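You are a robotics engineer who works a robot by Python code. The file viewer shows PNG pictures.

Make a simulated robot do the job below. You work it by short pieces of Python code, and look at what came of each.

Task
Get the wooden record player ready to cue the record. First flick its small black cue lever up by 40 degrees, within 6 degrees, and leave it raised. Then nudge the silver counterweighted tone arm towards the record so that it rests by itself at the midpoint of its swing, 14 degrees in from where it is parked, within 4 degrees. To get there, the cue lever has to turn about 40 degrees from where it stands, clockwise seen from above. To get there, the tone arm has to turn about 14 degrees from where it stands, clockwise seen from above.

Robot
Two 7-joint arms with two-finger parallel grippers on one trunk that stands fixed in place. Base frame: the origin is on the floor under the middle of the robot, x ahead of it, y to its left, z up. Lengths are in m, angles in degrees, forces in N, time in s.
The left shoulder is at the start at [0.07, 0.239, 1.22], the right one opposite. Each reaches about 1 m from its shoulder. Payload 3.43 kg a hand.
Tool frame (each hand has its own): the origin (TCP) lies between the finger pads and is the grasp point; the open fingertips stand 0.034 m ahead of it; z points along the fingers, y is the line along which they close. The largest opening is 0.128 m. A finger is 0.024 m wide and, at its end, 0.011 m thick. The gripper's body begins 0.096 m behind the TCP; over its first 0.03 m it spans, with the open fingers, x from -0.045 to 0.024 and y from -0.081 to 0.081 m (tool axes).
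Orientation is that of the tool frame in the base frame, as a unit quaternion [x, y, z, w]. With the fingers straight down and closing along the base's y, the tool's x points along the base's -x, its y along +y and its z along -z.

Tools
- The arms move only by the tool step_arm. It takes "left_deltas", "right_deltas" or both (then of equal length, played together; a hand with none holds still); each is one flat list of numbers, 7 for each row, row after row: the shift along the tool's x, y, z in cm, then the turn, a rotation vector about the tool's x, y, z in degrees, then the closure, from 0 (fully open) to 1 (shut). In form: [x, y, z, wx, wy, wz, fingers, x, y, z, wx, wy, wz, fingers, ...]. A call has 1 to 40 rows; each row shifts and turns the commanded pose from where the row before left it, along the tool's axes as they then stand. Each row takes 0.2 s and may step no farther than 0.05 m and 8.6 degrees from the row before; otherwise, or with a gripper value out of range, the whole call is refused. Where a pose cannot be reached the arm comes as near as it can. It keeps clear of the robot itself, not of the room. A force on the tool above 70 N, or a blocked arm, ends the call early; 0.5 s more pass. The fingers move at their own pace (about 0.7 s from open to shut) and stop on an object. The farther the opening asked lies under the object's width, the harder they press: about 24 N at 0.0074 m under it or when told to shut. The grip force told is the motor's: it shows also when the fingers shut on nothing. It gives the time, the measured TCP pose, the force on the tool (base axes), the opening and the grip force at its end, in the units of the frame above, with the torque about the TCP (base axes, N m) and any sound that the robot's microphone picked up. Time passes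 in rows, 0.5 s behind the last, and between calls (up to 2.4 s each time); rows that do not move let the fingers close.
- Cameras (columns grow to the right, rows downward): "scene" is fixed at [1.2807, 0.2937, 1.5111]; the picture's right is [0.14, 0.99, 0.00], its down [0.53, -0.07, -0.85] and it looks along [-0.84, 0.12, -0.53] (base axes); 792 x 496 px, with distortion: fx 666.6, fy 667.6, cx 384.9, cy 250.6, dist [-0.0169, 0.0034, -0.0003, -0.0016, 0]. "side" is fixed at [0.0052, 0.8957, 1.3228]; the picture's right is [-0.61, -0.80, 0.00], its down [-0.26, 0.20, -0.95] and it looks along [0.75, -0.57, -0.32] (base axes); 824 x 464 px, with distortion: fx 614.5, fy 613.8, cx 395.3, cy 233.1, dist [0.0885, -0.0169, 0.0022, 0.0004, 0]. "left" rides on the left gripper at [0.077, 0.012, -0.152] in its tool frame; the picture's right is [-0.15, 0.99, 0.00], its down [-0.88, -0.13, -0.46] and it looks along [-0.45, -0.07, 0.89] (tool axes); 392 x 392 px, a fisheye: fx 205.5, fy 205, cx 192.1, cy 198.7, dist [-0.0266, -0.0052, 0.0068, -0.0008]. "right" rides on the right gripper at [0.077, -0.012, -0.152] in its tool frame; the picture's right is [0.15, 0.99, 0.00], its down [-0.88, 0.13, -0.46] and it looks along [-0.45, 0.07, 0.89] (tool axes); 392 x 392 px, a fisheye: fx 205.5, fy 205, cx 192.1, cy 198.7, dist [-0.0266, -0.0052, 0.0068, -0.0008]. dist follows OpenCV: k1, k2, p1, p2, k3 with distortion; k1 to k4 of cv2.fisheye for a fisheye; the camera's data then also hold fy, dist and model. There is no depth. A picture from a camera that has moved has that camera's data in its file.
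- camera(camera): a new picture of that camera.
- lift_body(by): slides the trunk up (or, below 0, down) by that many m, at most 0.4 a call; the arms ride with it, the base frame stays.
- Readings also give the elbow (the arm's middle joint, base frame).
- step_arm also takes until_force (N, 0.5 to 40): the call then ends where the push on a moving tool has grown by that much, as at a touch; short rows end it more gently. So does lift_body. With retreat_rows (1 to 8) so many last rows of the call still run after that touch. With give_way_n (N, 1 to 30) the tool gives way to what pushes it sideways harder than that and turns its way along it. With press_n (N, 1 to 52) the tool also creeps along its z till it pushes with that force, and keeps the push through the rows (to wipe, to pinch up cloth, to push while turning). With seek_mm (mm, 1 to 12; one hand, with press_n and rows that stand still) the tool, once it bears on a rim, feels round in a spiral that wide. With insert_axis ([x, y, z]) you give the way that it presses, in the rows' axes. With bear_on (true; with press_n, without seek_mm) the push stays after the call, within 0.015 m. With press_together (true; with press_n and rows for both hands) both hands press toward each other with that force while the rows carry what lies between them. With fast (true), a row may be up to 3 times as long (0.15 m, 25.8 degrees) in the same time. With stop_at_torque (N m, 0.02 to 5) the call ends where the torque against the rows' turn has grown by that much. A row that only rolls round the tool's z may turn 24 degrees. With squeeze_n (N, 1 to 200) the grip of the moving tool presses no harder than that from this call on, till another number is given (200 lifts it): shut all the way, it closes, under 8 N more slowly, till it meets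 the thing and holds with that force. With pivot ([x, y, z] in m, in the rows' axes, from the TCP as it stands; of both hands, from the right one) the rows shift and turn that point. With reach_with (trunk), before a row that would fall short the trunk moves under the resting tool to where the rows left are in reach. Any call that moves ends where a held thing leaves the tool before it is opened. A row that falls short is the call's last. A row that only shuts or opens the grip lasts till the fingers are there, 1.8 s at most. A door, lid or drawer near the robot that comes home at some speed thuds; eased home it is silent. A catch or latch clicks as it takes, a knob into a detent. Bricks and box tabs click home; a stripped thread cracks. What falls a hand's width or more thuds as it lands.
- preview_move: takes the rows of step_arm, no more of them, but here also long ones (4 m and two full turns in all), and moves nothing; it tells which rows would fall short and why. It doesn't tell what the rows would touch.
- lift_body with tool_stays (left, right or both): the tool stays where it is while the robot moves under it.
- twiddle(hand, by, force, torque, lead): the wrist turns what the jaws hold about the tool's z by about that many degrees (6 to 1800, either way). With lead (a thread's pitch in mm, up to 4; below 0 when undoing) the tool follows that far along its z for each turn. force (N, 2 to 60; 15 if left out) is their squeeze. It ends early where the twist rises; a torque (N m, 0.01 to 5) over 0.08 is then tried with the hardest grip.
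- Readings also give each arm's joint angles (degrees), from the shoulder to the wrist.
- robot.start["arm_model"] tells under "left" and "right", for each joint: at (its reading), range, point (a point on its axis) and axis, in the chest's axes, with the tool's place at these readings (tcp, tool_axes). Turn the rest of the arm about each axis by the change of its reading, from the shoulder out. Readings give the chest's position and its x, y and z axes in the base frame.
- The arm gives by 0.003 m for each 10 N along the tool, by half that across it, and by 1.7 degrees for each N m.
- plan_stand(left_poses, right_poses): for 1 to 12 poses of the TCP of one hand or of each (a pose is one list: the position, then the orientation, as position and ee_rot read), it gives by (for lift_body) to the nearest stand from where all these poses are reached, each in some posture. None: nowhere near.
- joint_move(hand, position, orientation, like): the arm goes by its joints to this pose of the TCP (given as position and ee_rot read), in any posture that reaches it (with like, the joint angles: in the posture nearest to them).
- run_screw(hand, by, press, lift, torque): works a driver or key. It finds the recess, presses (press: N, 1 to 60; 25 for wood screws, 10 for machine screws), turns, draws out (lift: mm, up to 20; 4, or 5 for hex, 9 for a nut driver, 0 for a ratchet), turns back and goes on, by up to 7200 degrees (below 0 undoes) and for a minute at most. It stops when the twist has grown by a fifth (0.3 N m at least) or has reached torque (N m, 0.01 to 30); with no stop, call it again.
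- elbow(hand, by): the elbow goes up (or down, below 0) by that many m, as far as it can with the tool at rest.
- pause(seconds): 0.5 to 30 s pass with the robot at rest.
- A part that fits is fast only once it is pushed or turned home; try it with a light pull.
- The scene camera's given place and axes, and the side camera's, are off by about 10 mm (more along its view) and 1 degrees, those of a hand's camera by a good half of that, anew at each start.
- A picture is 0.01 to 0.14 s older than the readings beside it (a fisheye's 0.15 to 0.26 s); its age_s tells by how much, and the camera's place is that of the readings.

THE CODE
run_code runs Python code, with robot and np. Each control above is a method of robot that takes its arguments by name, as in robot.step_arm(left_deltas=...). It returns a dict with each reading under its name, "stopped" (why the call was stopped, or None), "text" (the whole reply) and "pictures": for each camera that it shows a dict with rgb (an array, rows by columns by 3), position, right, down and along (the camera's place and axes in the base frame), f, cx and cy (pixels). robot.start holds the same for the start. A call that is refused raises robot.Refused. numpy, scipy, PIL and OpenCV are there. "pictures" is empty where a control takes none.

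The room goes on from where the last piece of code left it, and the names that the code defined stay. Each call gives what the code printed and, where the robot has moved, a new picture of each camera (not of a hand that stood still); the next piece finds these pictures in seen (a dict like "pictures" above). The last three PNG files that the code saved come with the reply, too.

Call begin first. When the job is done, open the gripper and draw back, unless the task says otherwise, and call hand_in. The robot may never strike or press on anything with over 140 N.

Request:
begin()

```text
The code runs in /workdir/runs/start0.
t: 0.0
left_position: [0.4032, 0.4554, 1.1529]
left_ee_rot: [-0.001, 1.0, 0.0, 0.0]
left_force: [-0.2, 0.1, -0.2]
left_ft_torque: [-0.02, 0.02, -0.02]
left_gripper_width: 0.1279
left_grasp_force: 0.2
left_joint angles: [-0.9, 117.2, 10.4, 123.2, 117.6, -82.5, 34.3]
left_elbow: [0.106, 0.6201, 1.4196]
right_position: [0.5201, 0.0525, 1.159]
right_ee_rot: [0.0, 1.0, -0.001, 0.0]
right_force: [0.7, 0.0, 0.4]
right_ft_torque: [0.02, 0.0, -0.02]
right_gripper_width: 0.128
right_grasp_force: 0.0
right_joint angles: [120.3, 9.5, -101.3, 97.0, -60.9, 81.5, -97.6]
right_elbow: [0.4435, -0.2792, 1.4311]
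trunk travel left (down, up): [-0.7, 0.24]
chest position: [0.004, 0.0022, 1.2199]
chest axes: [[1.0, 0.0002, -0.0032], [-0.0002, 1.0, -0.0019], [0.0032, 0.0019, 1.0]]
at 0 s; pictures: scene, right, left, side
```

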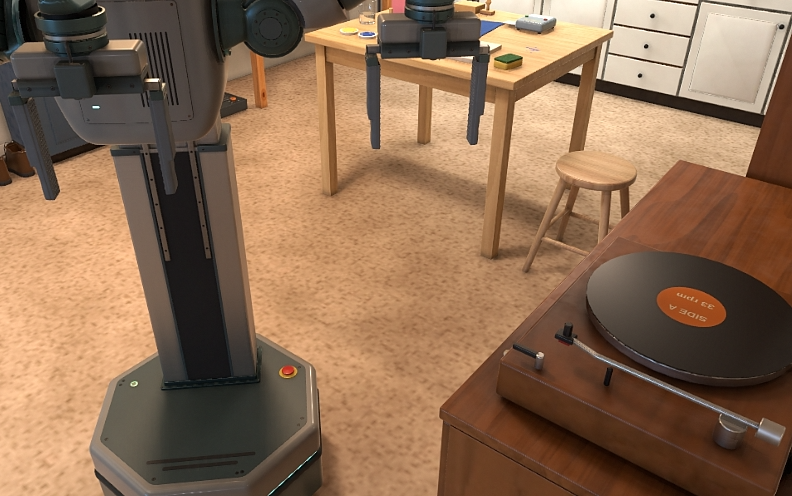

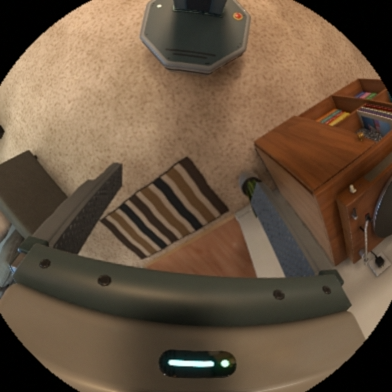

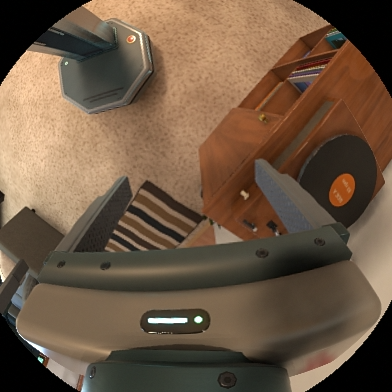

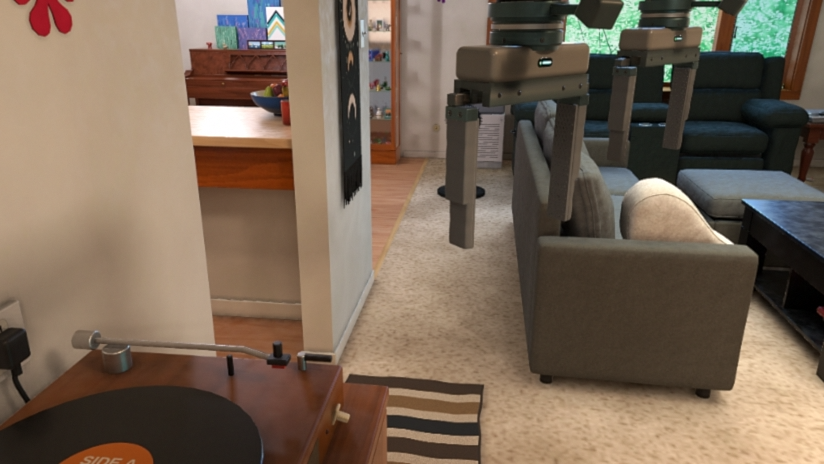

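```python
import cv2
from PIL import Image
P=robot.start['pictures']
for k,v in P.items():
    print(k,{a:(b if a!='rgb' else b.shape) for a,b in v.items()})
def crop(pic,box,s,name):
    im=Image.fromarray(pic['rgb']).crop(box); im=im.resize((im.width*s,im.height*s),Image.BICUBIC); im.save(name)
crop(P['scene'],(480,280,792,496),4,'a.png')
crop(P['side'],(40,300,380,464),4,'b.png')
crop(P['left'],(200,100,392,260),6,'c.png')
print(robot.start.keys())
```

```text
scene {'position': array([1.2807, 0.2937, 1.5111]), 'right': array([0.136 , 0.9907, 0.    ]), 'down': array([ 0.5269, -0.0723, -0.8469]), 'along': array([-0.839 ,  0.1151, -0.5318]), 'f': 666.6, 'cx': 384.9, 'cy': 250.6, 'fy': 667.6, 'dist': array([-0.0169,  0.0034, -0.0003, -0.0016,  0.    ]), 'model': 'radial', 'age_s': 0.054, 'rgb': (496, 792, 3)}
right {'position': array([0.4434, 0.0415, 1.3112]), 'right': array([-1.454e-01,  9.894e-01, -6.000e-04]), 'down': array([0.8812, 0.1298, 0.4546]), 'along': array([ 0.4498,  0.0655, -0.8907]), 'f': 205.5, 'cx': 192.1, 'cy': 198.7, 'fy': 205.0, 'dist': array([-0.0266, -0.0052,  0.0068, -0.0008]), 'model': 'fisheye', 'age_s': 0.219, 'rgb': (392, 392, 3)}
left {'position': array([0.3265, 0.4681, 1.305 ]), 'right': array([ 0.1439,  0.9896, -0.0021]), 'down': array([ 0.8812, -0.1272,  0.4552]), 'along': array([ 0.4502, -0.0673, -0.8903]), 'f': 205.5, 'cx': 192.1, 'cy': 198.7, 'fy': 205.0, 'dist': array([-0.0266, -0.0052,  0.0068, -0.0008]), 'model': 'fisheye', 'age_s': 0.234, 'rgb': (392, 392, 3)}
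side {'position': array([0.0052, 0.8957, 1.3228]), 'right': array([-0.6052, -0.7961,  0.    ]), 'down': array([-0.2574,  0.1957, -0.9463]), 'along': array([ 0.7533, -0.5727, -0.3234]), 'f': 614.5, 'cx': 395.3, 'cy': 233.1, 'fy': 613.8, 'dist': array([ 0.0885, -0.0169,  0.0022,  0.0004,  0.    ]), 'model': 'radial', 'age_s': 0.044, 'rgb': (464, 824, 3)}
dict_keys(['stopped', 'text', 't', 'left_position', 'left_ee_rot', 'left_force', 'left_ft_torque', 'left_gripper_width', 'left_grasp_force', 'left_joint angles', 'left_elbow', 'right_position', 'right_ee_rot', 'right_force', 'right_ft_torque', 'right_gripper_width', 'right_grasp_force', 'right_joint angles', 'right_elbow', 'trunk travel left (down, up)', 'chest position', 'chest axes', 'pictures', 'arm_model'])
at 0 s; pictures: a.png, b.png, c.png
```

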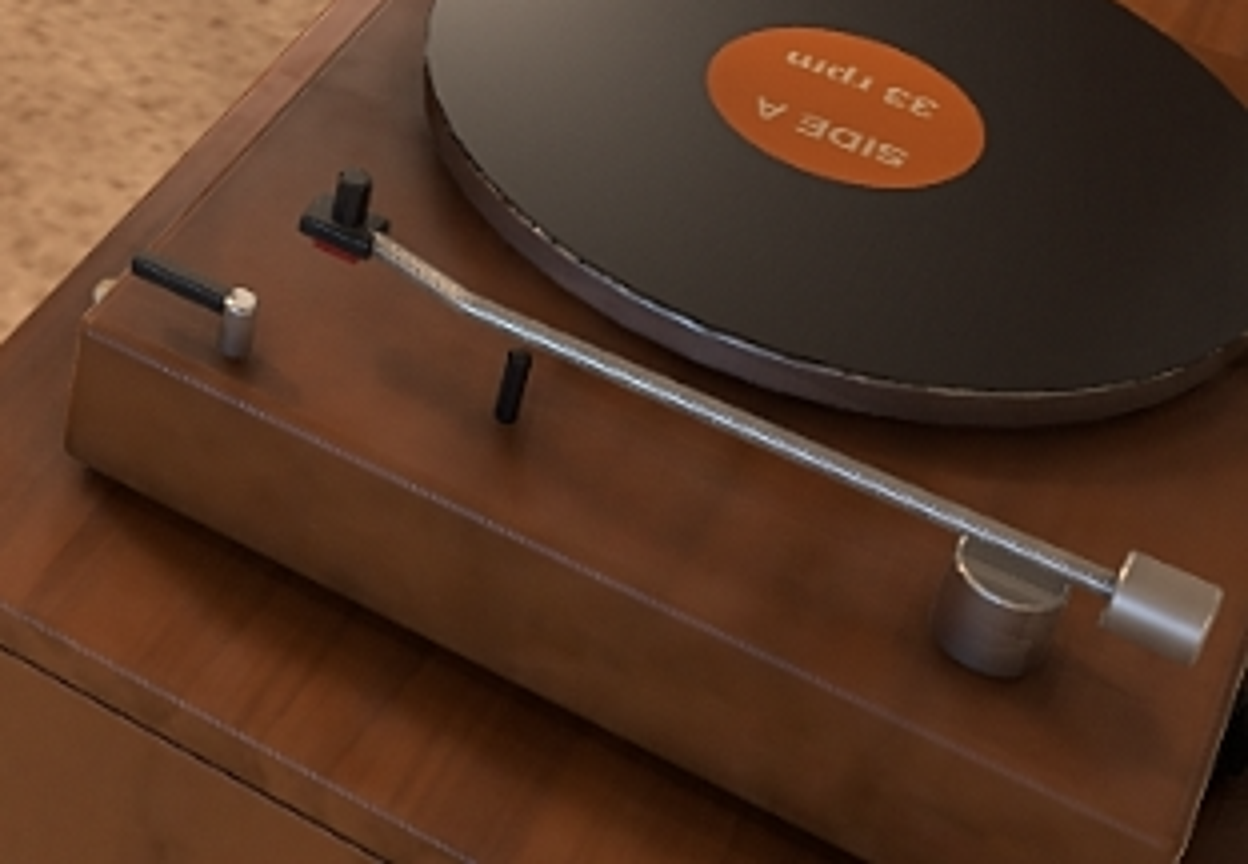

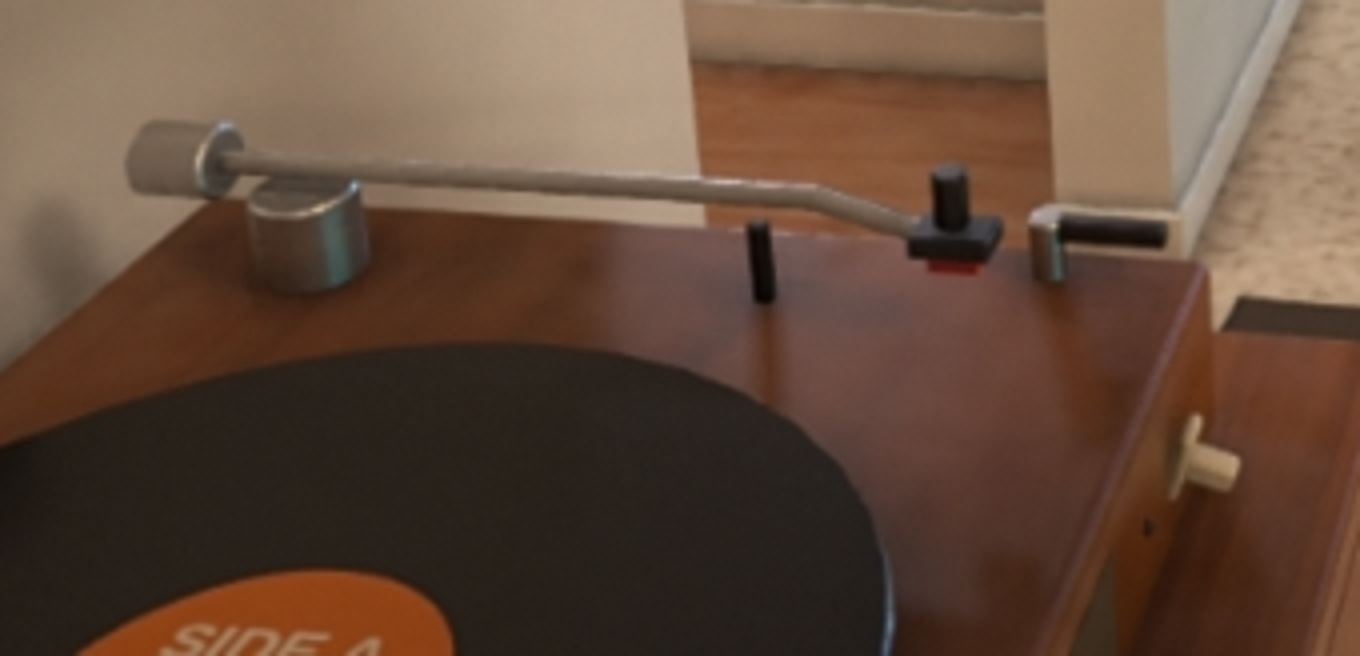

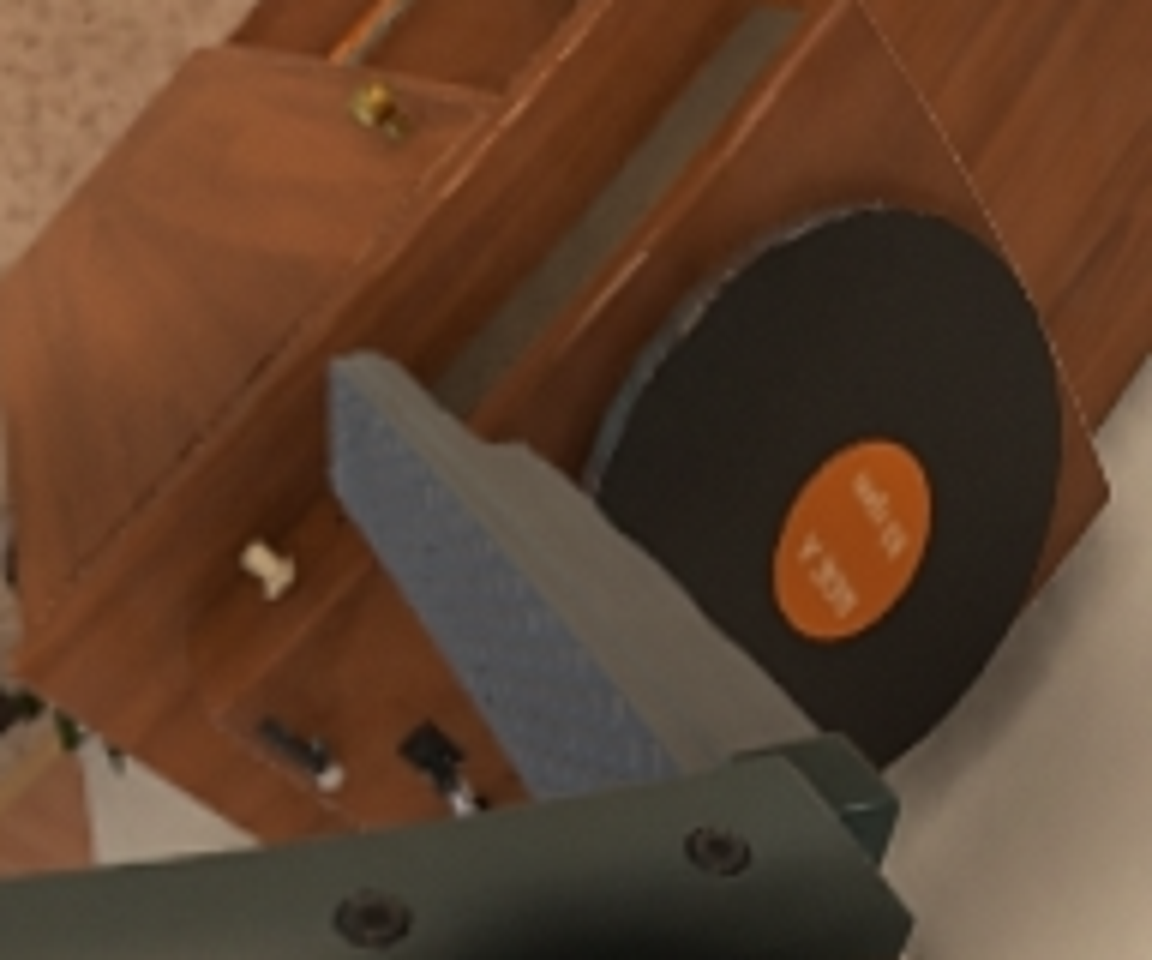

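```python
from scipy.spatial.transform import Rotation as R
np.set_printoptions(precision=4,suppress=True)
def KD(p): return np.array([[p['f'],0,p['cx']],[0,p['fy'],p['cy']],[0,0,1.]]),np.array(p['dist'],float)
def ray(p,uv):
    K,D=KD(p); pt=np.array([[uv]],float)
    n=(cv2.fisheye.undistortPoints(pt,K,D) if p['model']=='fisheye' else cv2.undistortPoints(pt,K,D))[0,0]
    d=n[0]*p['right']+n[1]*p['down']+p['along']; return np.array(p['position']),d/np.linalg.norm(d)
def proj(p,X):
    K,D=KD(p); X=np.atleast_2d(X)-p['position']; C=np.stack([X@p['right'],X@p['down'],X@p['along']],1).reshape(-1,1,3)
    z=np.zeros(3)
    return (cv2.fisheye.projectPoints(C,z,z,K,D)[0] if p['model']=='fisheye' else cv2.projectPoints(C,z,z,K,D)[0]).reshape(-1,2)
def tri(obs):
    A=np.zeros((3,3));b=np.zeros(3);rs=[]
    for p,uv in obs:
        o,d=ray(p,uv);M=np.eye(3)-np.outer(d,d);A+=M;b+=M@o;rs.append((o,M))
    X=np.linalg.solve(A,b); return X,np.array([np.linalg.norm(M@(X-o)) for o,M in rs])
def onz(p,uv,z):
    o,d=ray(p,uv); return o+d*(z-o[2])/d[2]
A=lambda x,y:(480+(x+.5)/4-.5,280+(y+.5)/4-.5)
B=lambda x,y:(40+(x+.5)/4-.5,300+(y+.5)/4-.5)
C=lambda x,y:(200+(x+.5)/6-.5,100+(y+.5)/6-.5)
f0={'levtip':(A(135,264),B(1166,235),C(265,727)),
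'posttop':(A(240,298),B(1047,214),C(330,775)),
'postbase':(A(234,351),B(1050,276),None),
'liftTop':(A(354,176),B(950,170),None),
'pivtop':(A(1012,570),B(304,197),None),
'resttop':(A(519,354),B(758,223),None),
'restbase':(A(505,418),B(764,299),None),
'corner':(A(85,325),B(1203,265),C(215,712)),
'bend':(A(468,305),B(815,195),None),
'cwfront':(A(1118,588),B(222,160),None)}
for k,(a,b,c) in f0.items():
    print(k,*tri([(P['scene'],a),(P['side'],b)]))
    if c: print('   3',*tri([(P['scene'],a),(P['side'],b),(P['left'],c)]))
```

```text
levtip [0.6061 0.5535 0.9195] [0.0104 0.0104]
   3 [0.6024 0.5526 0.9168] [0.0125 0.0091 0.0059]
posttop [0.6341 0.5803 0.9243] [0.0104 0.0104]
   3 [0.6294 0.5795 0.9208] [0.0131 0.0093 0.0074]
postbase [0.6348 0.5805 0.9017] [0.0109 0.0109]
liftTop [0.6201 0.6194 0.9599] [0.0108 0.0108]
pivtop [0.7908 0.7598 0.9284] [0.0111 0.0111]
resttop [0.6801 0.6565 0.9291] [0.0108 0.0108]
restbase [0.6805 0.6566 0.9019] [0.0109 0.0109]
corner [0.612  0.5363 0.8995] [0.0102 0.0102]
   3 [0.6071 0.5359 0.8964] [0.0123 0.0095 0.0066]
bend [0.6664 0.6431 0.94  ] [0.0109 0.0109]
cwfront [0.8111 0.777  0.9393] [0.0108 0.0108]
at 0 s; pictures: none, as the robot has not moved
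```

```python
state={'r':robot.start}
def cur():
    r=state['r']; return np.array(r['left_position']),R.from_quat(r['left_ee_rot'])
def down(yaw,tilt=0):
    return R.from_euler('z',yaw,degrees=True)*R.from_quat([0,1,0,0])*R.from_euler('y',tilt,degrees=True)
def rows_to(p0,R0,wps,g,step=0.03,ang=6):
    rows=[]
    for p1,R1 in wps:
        p1=np.array(p1,float)
        rv=(R0.inv()*R1).as_rotvec()
        n=int(max(1,np.ceil(np.linalg.norm(p1-p0)/step-1e-9),np.ceil(np.degrees(np.linalg.norm(rv))/ang)))
        Rc=R0
        for i in range(n):
            d=Rc.inv().apply((p1-p0)/n)
            rows+=list(d*100)+list(np.degrees(rv/n))+[g]
            Rc=Rc*R.from_rotvec(rv/n)
        p0,R0=p1,R1
    return [float(x) for x in rows]
def show(r):
    print('t',r['t'],'pos',r['left_position'],'q',r['left_ee_rot'],'F',r['left_force'],'w',r['left_gripper_width'],'stop',r['stopped'])
def go(wps,g,step=0.03,ang=6,hold=1,**kw):
    p0,R0=cur(); rows=rows_to(p0,R0,wps,g,step,ang)+[0,0,0,0,0,0,g]*hold
    r=robot.step_arm(left_deltas=rows,**kw); state['r']=r; show(r); return r
p0,R0=cur()
rows=rows_to(p0,R0,[([0.63,0.58,1.10],down(45))],0)
print(robot.preview_move(left_deltas=rows)['text'])
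r=go([([0.63,0.58,1.10],down(45))],0)
print(r['text']); print(r['pictures'].keys())
```

```text
every row is in reach
t 3.7 pos [0.6287, 0.5795, 1.1038] q [-0.382, 0.924, -0.001, 0.0] F [-0.4, 0.3, -0.6] w 0.1279 stop None
t: 3.7
left_position: [0.6287, 0.5795, 1.1038]
left_ee_rot: [-0.382, 0.924, -0.001, 0.0]
left_force: [-0.4, 0.3, -0.6]
left_ft_torque: [0.01, -0.03, 0.05]
left_gripper_width: 0.1279
left_grasp_force: 0.1
left_joint angles: [-43.0, 132.1, 20.2, 72.0, 129.2, -73.5, 44.4]
left_elbow: [0.293, 0.5512, 1.4158]
right_position: [0.52, 0.0524, 1.1589]
right_ee_rot: [0.0, 1.0, -0.001, -0.001]
right_force: [-0.6, 0.8, -1.3]
right_ft_torque: [-0.02, 0.0, -0.02]
right_gripper_width: 0.128
right_grasp_force: 0.0
right_joint angles: [120.4, 9.5, -101.2, 97.2, -60.8, 81.5, -97.5]
right_elbow: [0.4411, -0.2766, 1.4328]
left joints allow a turn about the tool's z of: [220.0, -140.0]
trunk travel left (down, up): [-0.7, 0.24]
chest position: [0.0052, 0.0021, 1.2199]
chest axes: [[1.0, 0.0, -0.0041], [0.0, 1.0, -0.0019], [0.0041, 0.0019, 1.0]]
dict_keys([])
at 4 s; pictures: scene, left, side
```

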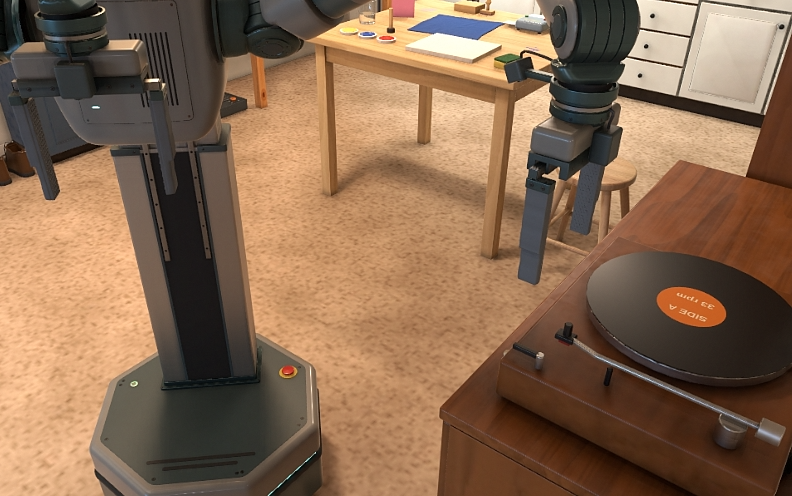

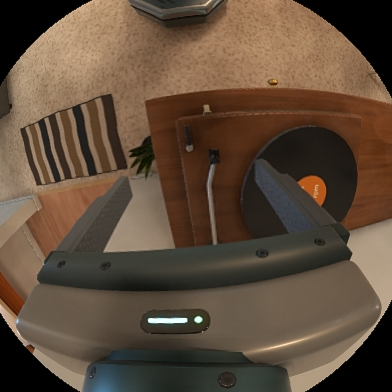

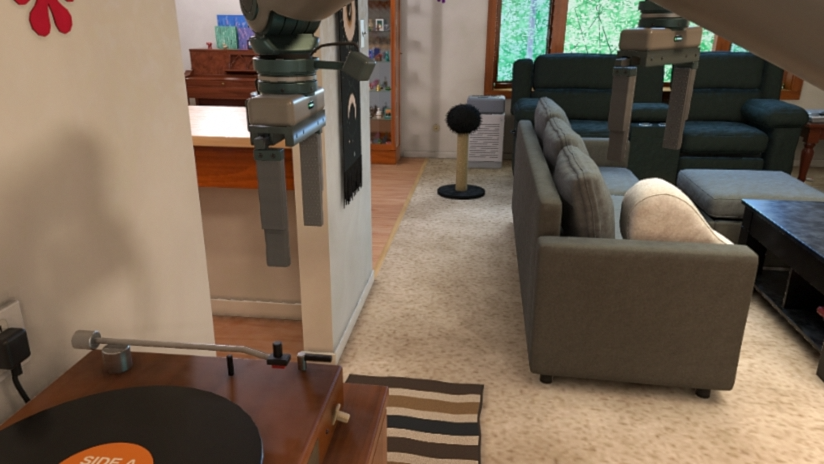

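```python
views=[]
def snap(tag):
    r=robot.pause(seconds=0.5); state['r']=r
    v={'tag':tag,'pos':np.array(r['left_position']),'q':np.array(r['left_ee_rot']),'w':r['left_gripper_width']}
    for c in ('left','scene','side'):
        v[c]=robot.camera(camera=c)['pictures'][c]
    views.append(v); return v
v=snap('v0')
go([([0.63,0.58,1.03],down(45))],0); v=snap('v1')
print(v['pos'],v['left']['position'])
crop(v['left'],(130,90,280,270),6,'a.png')
crop(v['scene'],(480,180,792,496),3,'b.png')
crop(v['side'],(160,200,400,420),4,'c.png')
```

```text
t 5.6 pos [0.6294, 0.5798, 1.0266] q [-0.382, 0.924, -0.001, 0.0] F [0.7, 0.6, -0.2] w 0.1279 stop None
[0.6296 0.5801 1.0268] [0.5682 0.5345 1.1787]
at 6 s; pictures: scene, left, side, a.png, b.png, c.png
```

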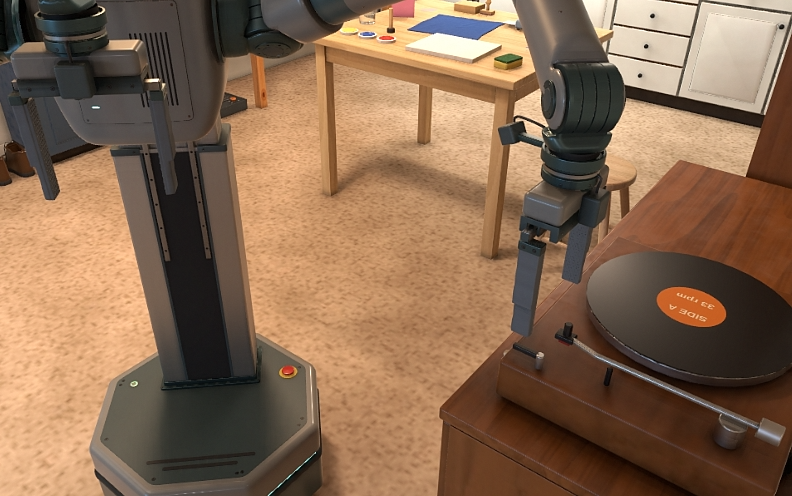

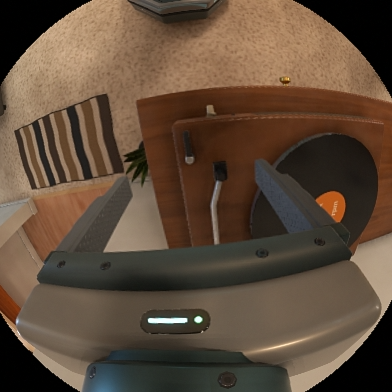

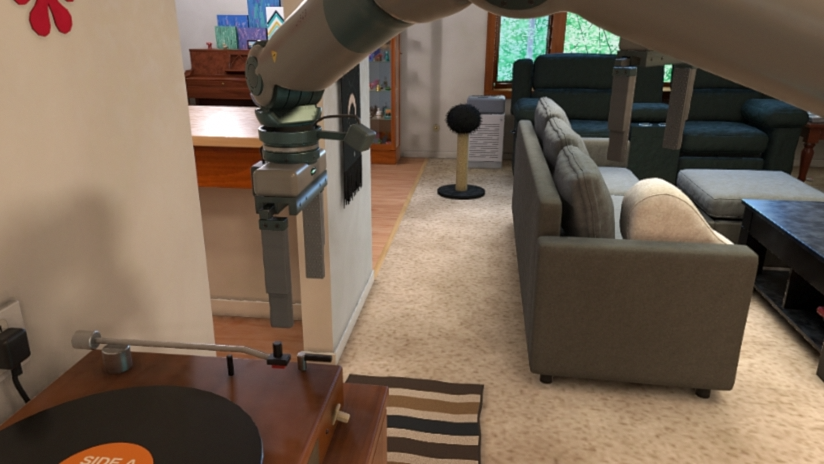

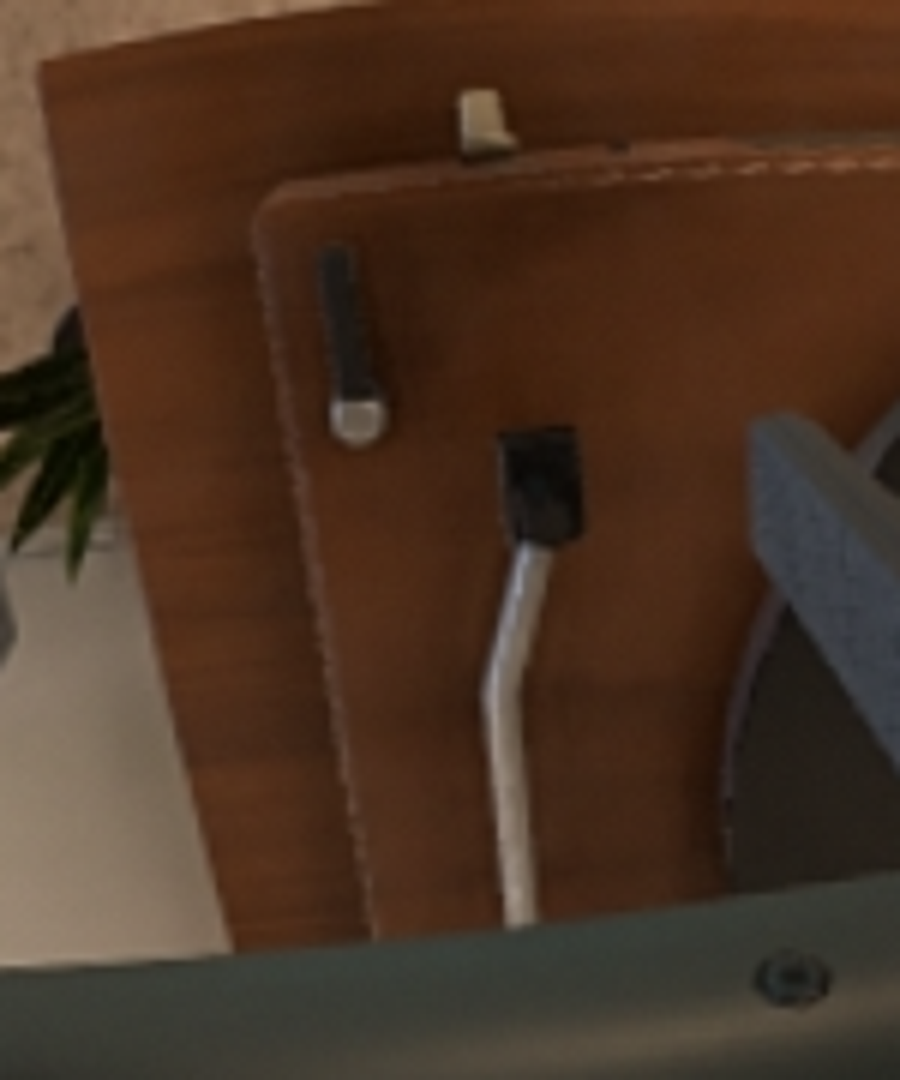

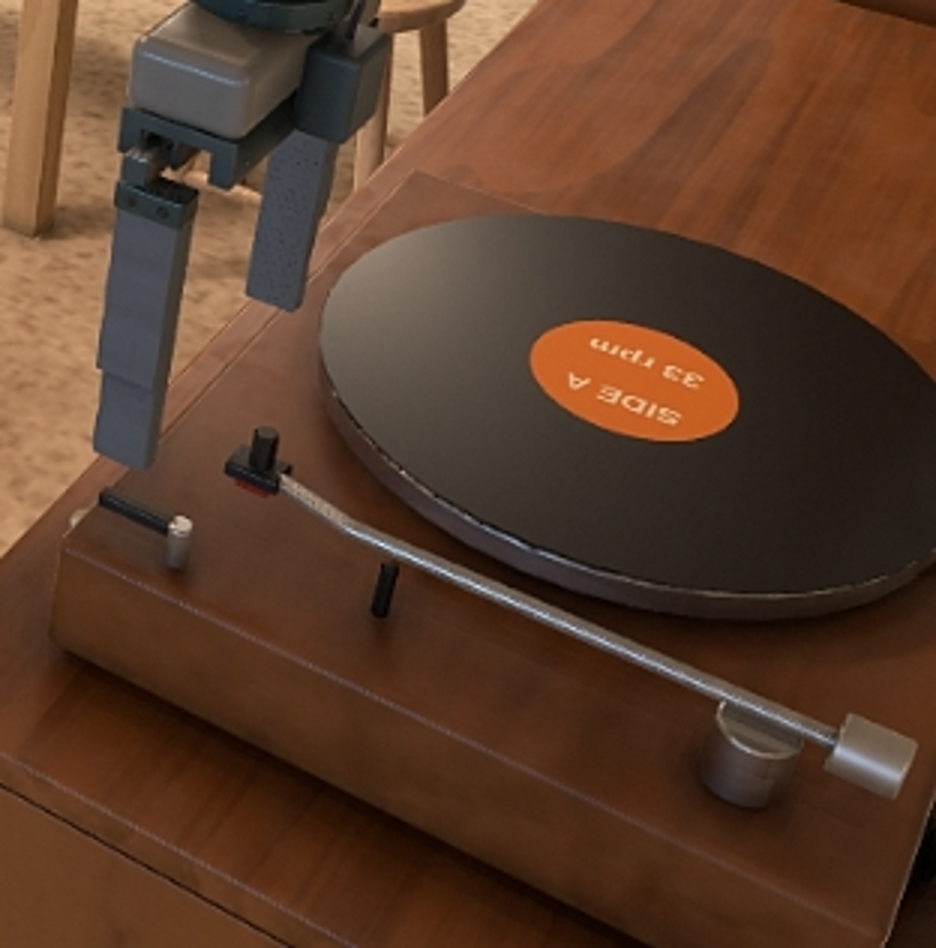

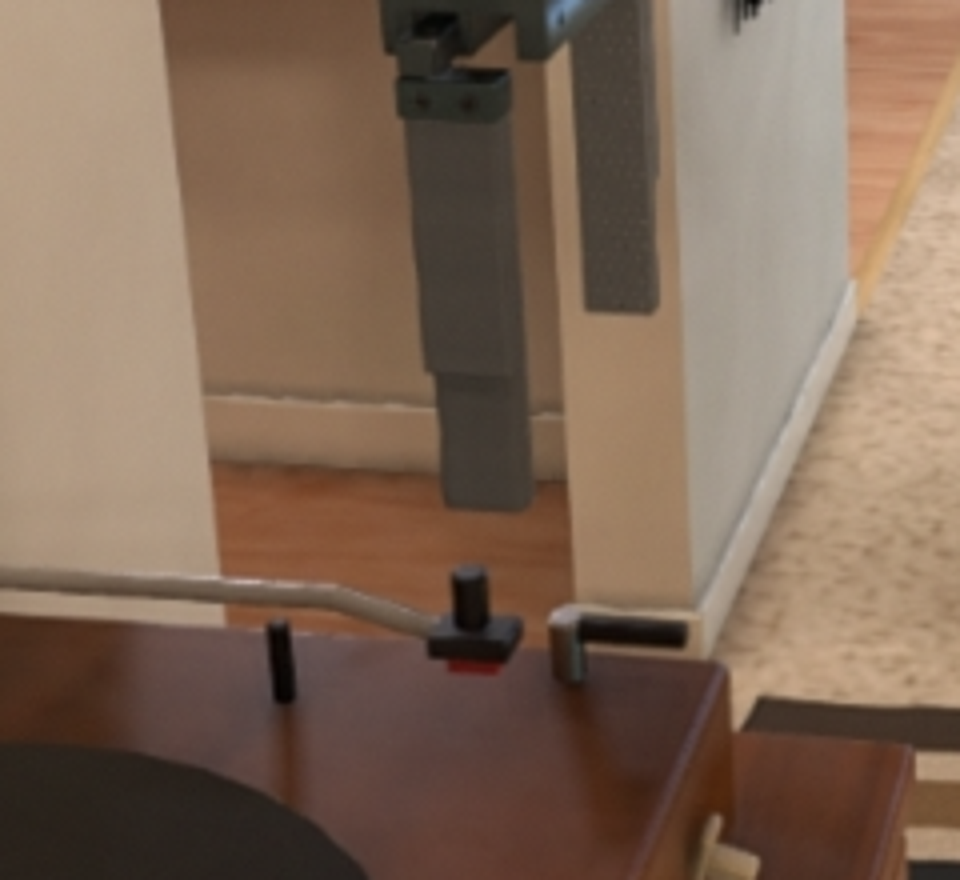

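```python
go([([0.68,0.52,1.03],down(45))],0); v=snap('v2')
go([([0.58,0.64,1.04],down(45))],0); v=snap('v3')
go([([0.71,0.68,1.04],down(45))],0); v=snap('v4')
go([([0.58,0.54,1.03],down(45))],0); v=snap('v5')
go([([0.62,0.58,1.03],down(0))],0); v=snap('v6')
ims=[np.array(Image.fromarray(v['left']['rgb']).resize((588,588),Image.BICUBIC)) for v in views[1:]]
Image.fromarray(np.vstack([np.hstack(ims[:3]),np.hstack(ims[3:])])).save('a.png')
```

```text
t 7.6 pos [0.6807, 0.5207, 1.0317] q [-0.382, 0.924, -0.002, -0.001] F [0.2, -0.8, -0.1] w 0.1279 stop None
t 9.9 pos [0.5795, 0.6399, 1.039] q [-0.386, 0.922, 0.002, 0.002] F [-0.5, 0.1, 0.0] w 0.1279 stop None
t 13.5 pos [0.687, 0.6677, 1.0387] q [-0.384, 0.923, 0.004, 0.0] F [-0.2, 0.2, 0.4] w 0.1279 stop None
t 16.9 pos [0.5823, 0.5412, 1.0307] q [-0.382, 0.924, -0.001, -0.002] F [0.4, 0.2, -0.5] w 0.1279 stop None
t 19.6 pos [0.6178, 0.5807, 1.0297] q [0.003, 1.0, -0.001, 0.0] F [-1.0, 0.4, -1.2] w 0.1279 stop None
at 20 s; pictures: scene, left, side, a.png
```

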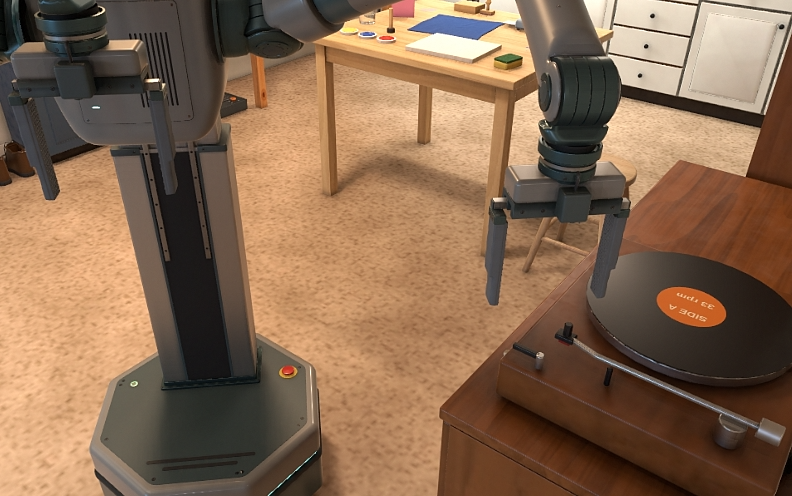

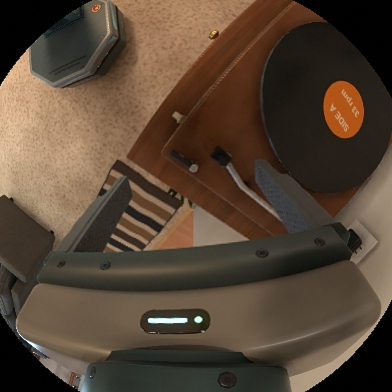

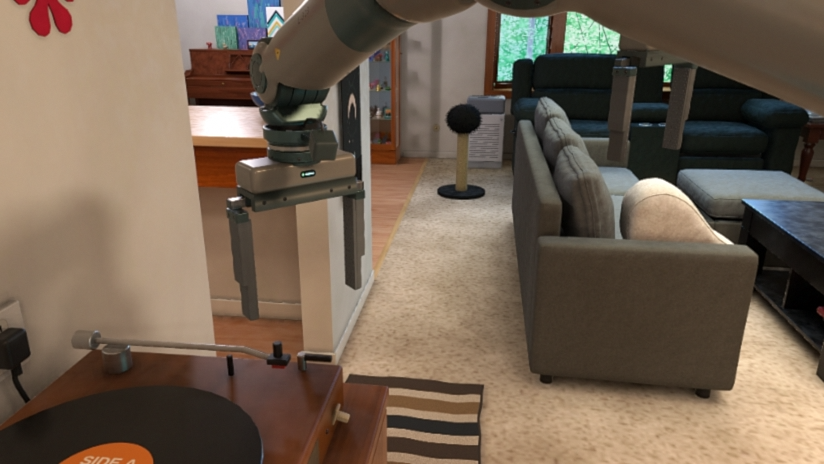

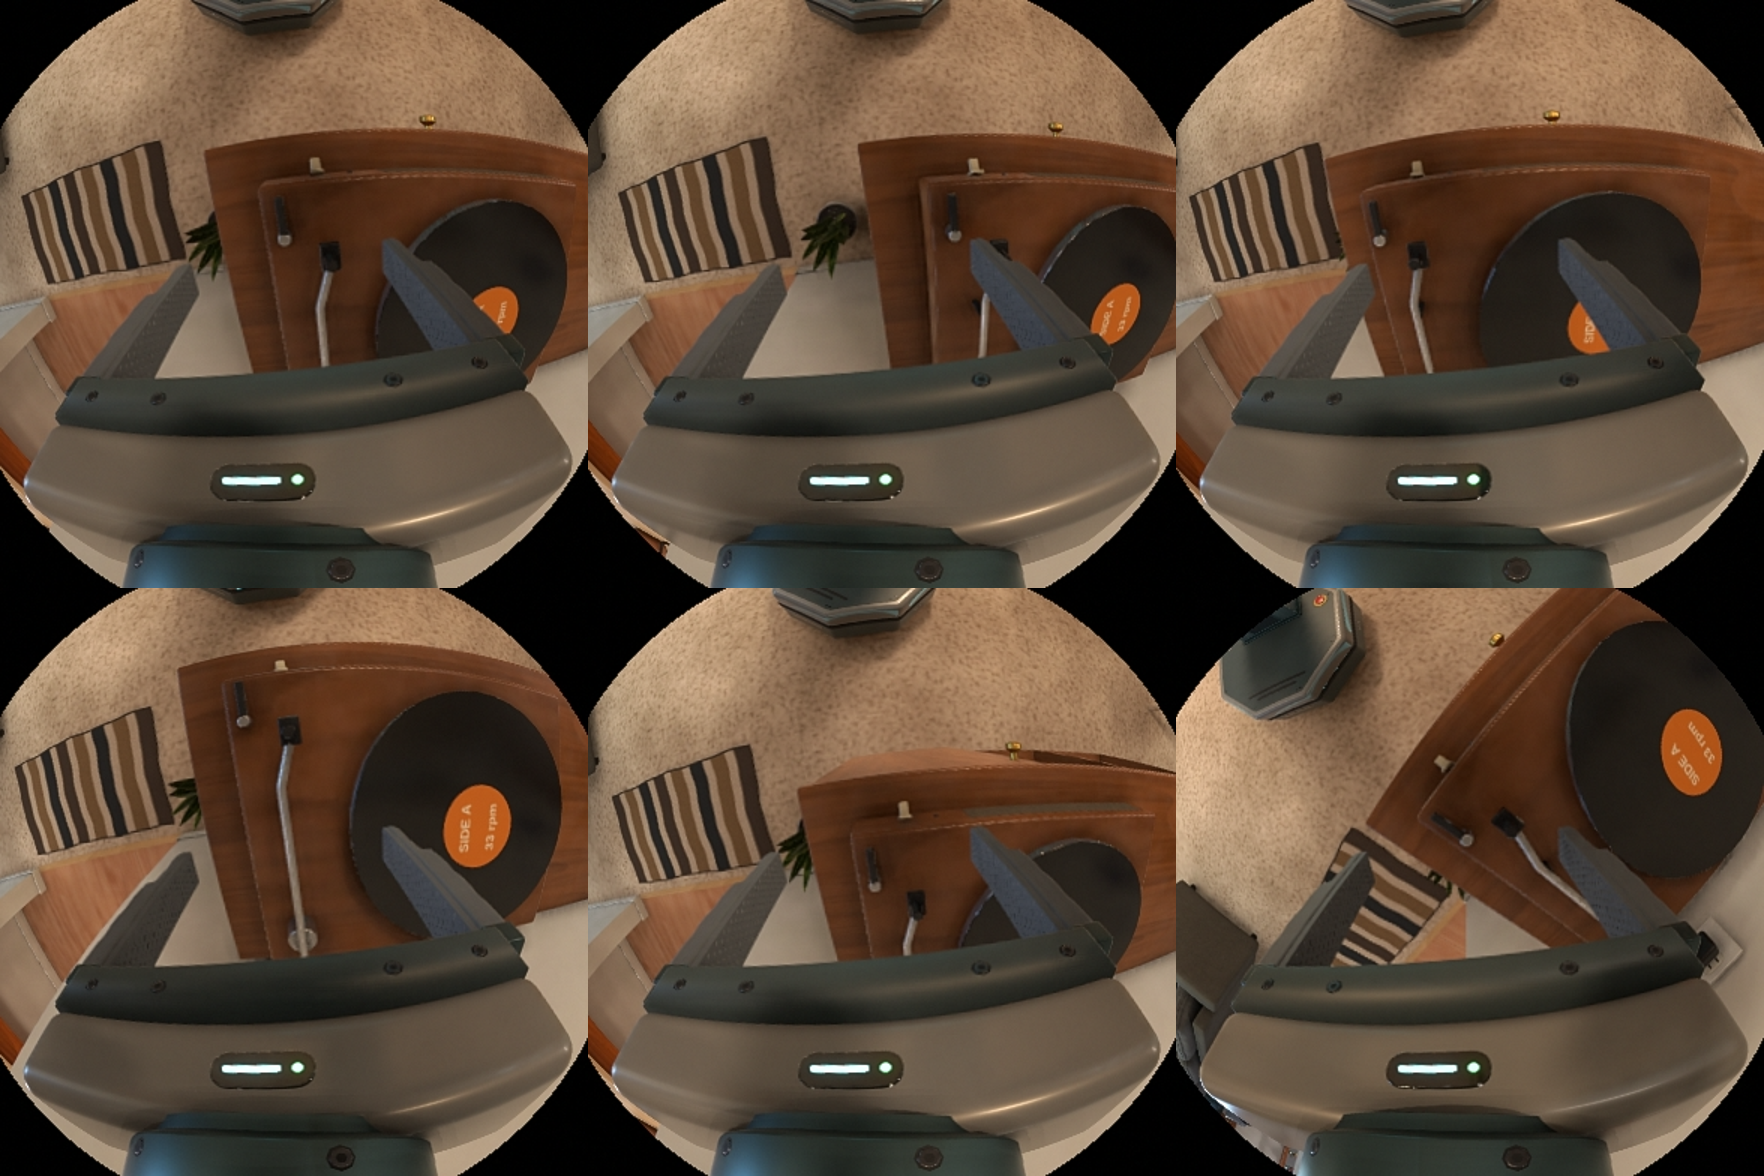

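```python
from PIL import ImageDraw
def tile(pic,c,half=36,s=8,marks=None,lab=''):
    x0=int(round(c[0]))-half;y0=int(round(c[1]))-half
    im=Image.fromarray(pic['rgb']).crop((x0,y0,x0+2*half,y0+2*half))
    a=(np.array(im)/255.)**0.7*255
    im=Image.fromarray(a.astype(np.uint8)).resize((2*half*s,2*half*s),Image.BICUBIC)
    d=ImageDraw.Draw(im); d.text((3,3),f'{lab} {x0},{y0}',fill=(255,255,0))
    if marks is not None:
        for u,w in marks:
            X=(u-x0+.5)*s-.5;Y=(w-y0+.5)*s-.5; d.ellipse((X-2,Y-2,X+2,Y+2),fill=(0,255,0))
    return np.array(im),(x0,y0)
orig=[];T=[]
for v in views:
    c=proj(v['left'],[0.612,0.58,0.92])[0]
    t,o=tile(v['left'],c,lab=v['tag']);T.append(t);orig.append(o)
Image.fromarray(np.vstack([np.hstack(T[:2]),np.hstack(T[2:4])])).save('a.png')
Image.fromarray(np.vstack([np.hstack(T[4:6]),np.hstack([T[6],T[6]*0])])).save('b.png')
print(orig)
```

```text
[(162, 104), (165, 114), (223, 112), (107, 117), (136, 41), (166, 157), (156, 121)]
at 20 s; pictures: a.png, b.png
```

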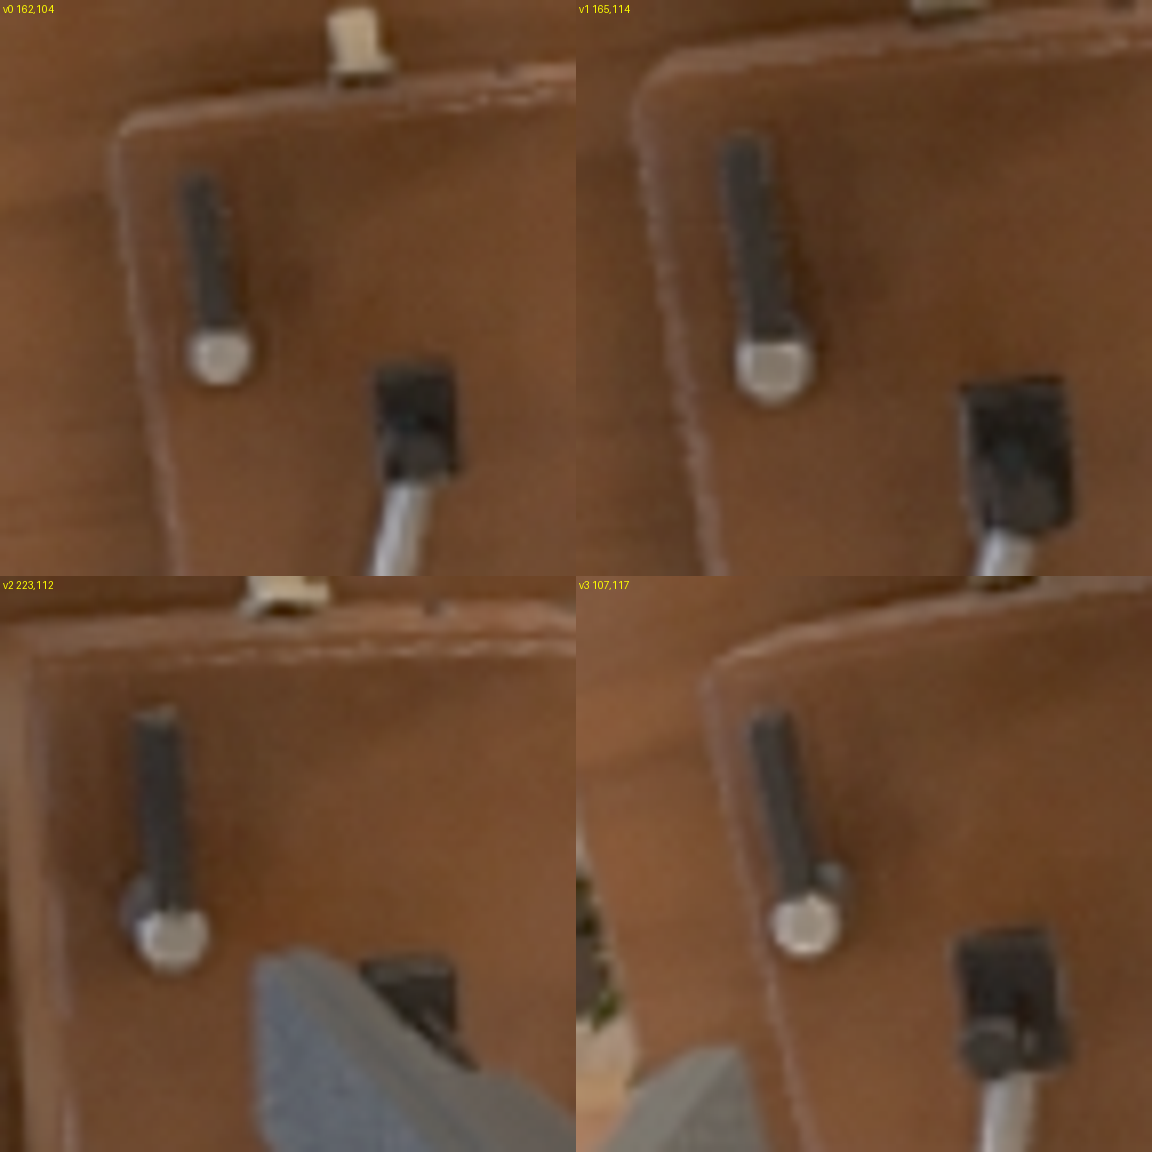

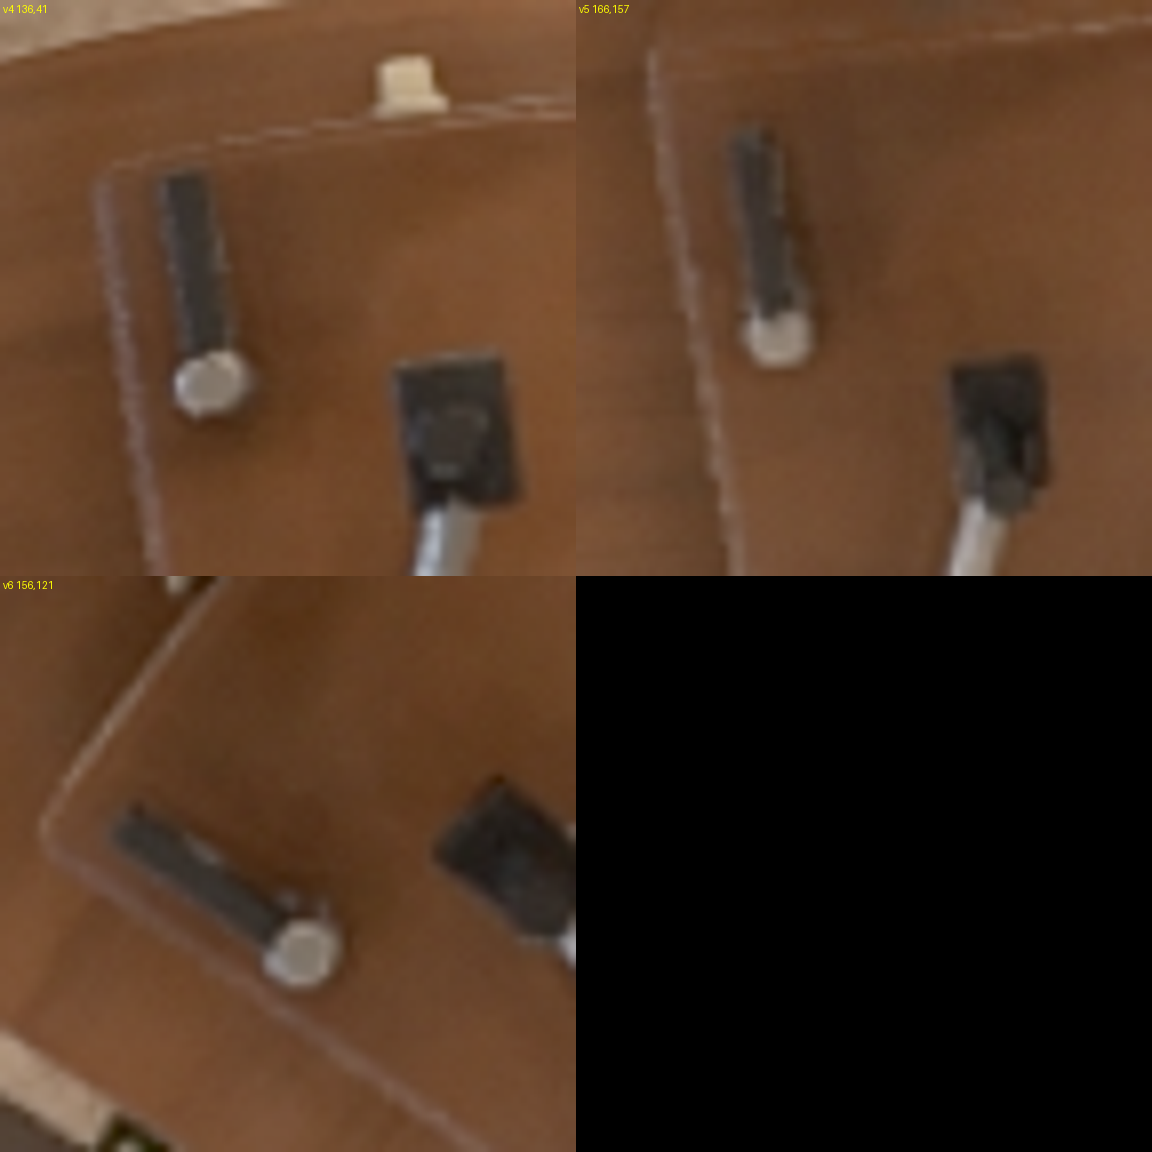

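```python
def toolpt(v,x): return v['pos']+R.from_quat(v['q']).apply(x)
def corners(v,sg):
    h=v['w']/2
    return np.array([toolpt(v,[a,sg*(h+b),0.034]) for a in(-.012,.012) for b in (0,.011)])
forig={}
for cam,nm in (('scene','a.png'),('side','b.png')):
    T=[]
    for i in (0,1,2,3,5,6):
        v=views[i]
        for sg in (-1,1):
            m=proj(v[cam],corners(v,sg)); t,o=tile(v[cam],m.mean(0),half=24,s=6,marks=m,lab=f'{i} {sg}');T.append(t);forig[cam,i,sg]=o
    Image.fromarray(np.vstack([np.hstack(T[j:j+4]) for j in (0,4,8)])).save(nm)
v=views[1];T=[]
for sg in(-1,1):
    m=proj(v['left'],corners(v,sg)); t,o=tile(v['left'],m.mean(0),half=24,s=12,marks=m,lab=f'{sg}');T.append(t);forig['left',sg]=o
Image.fromarray(np.hstack(T)).save('c.png')
```

```text
at 20 s; pictures: a.png, b.png, c.png
```

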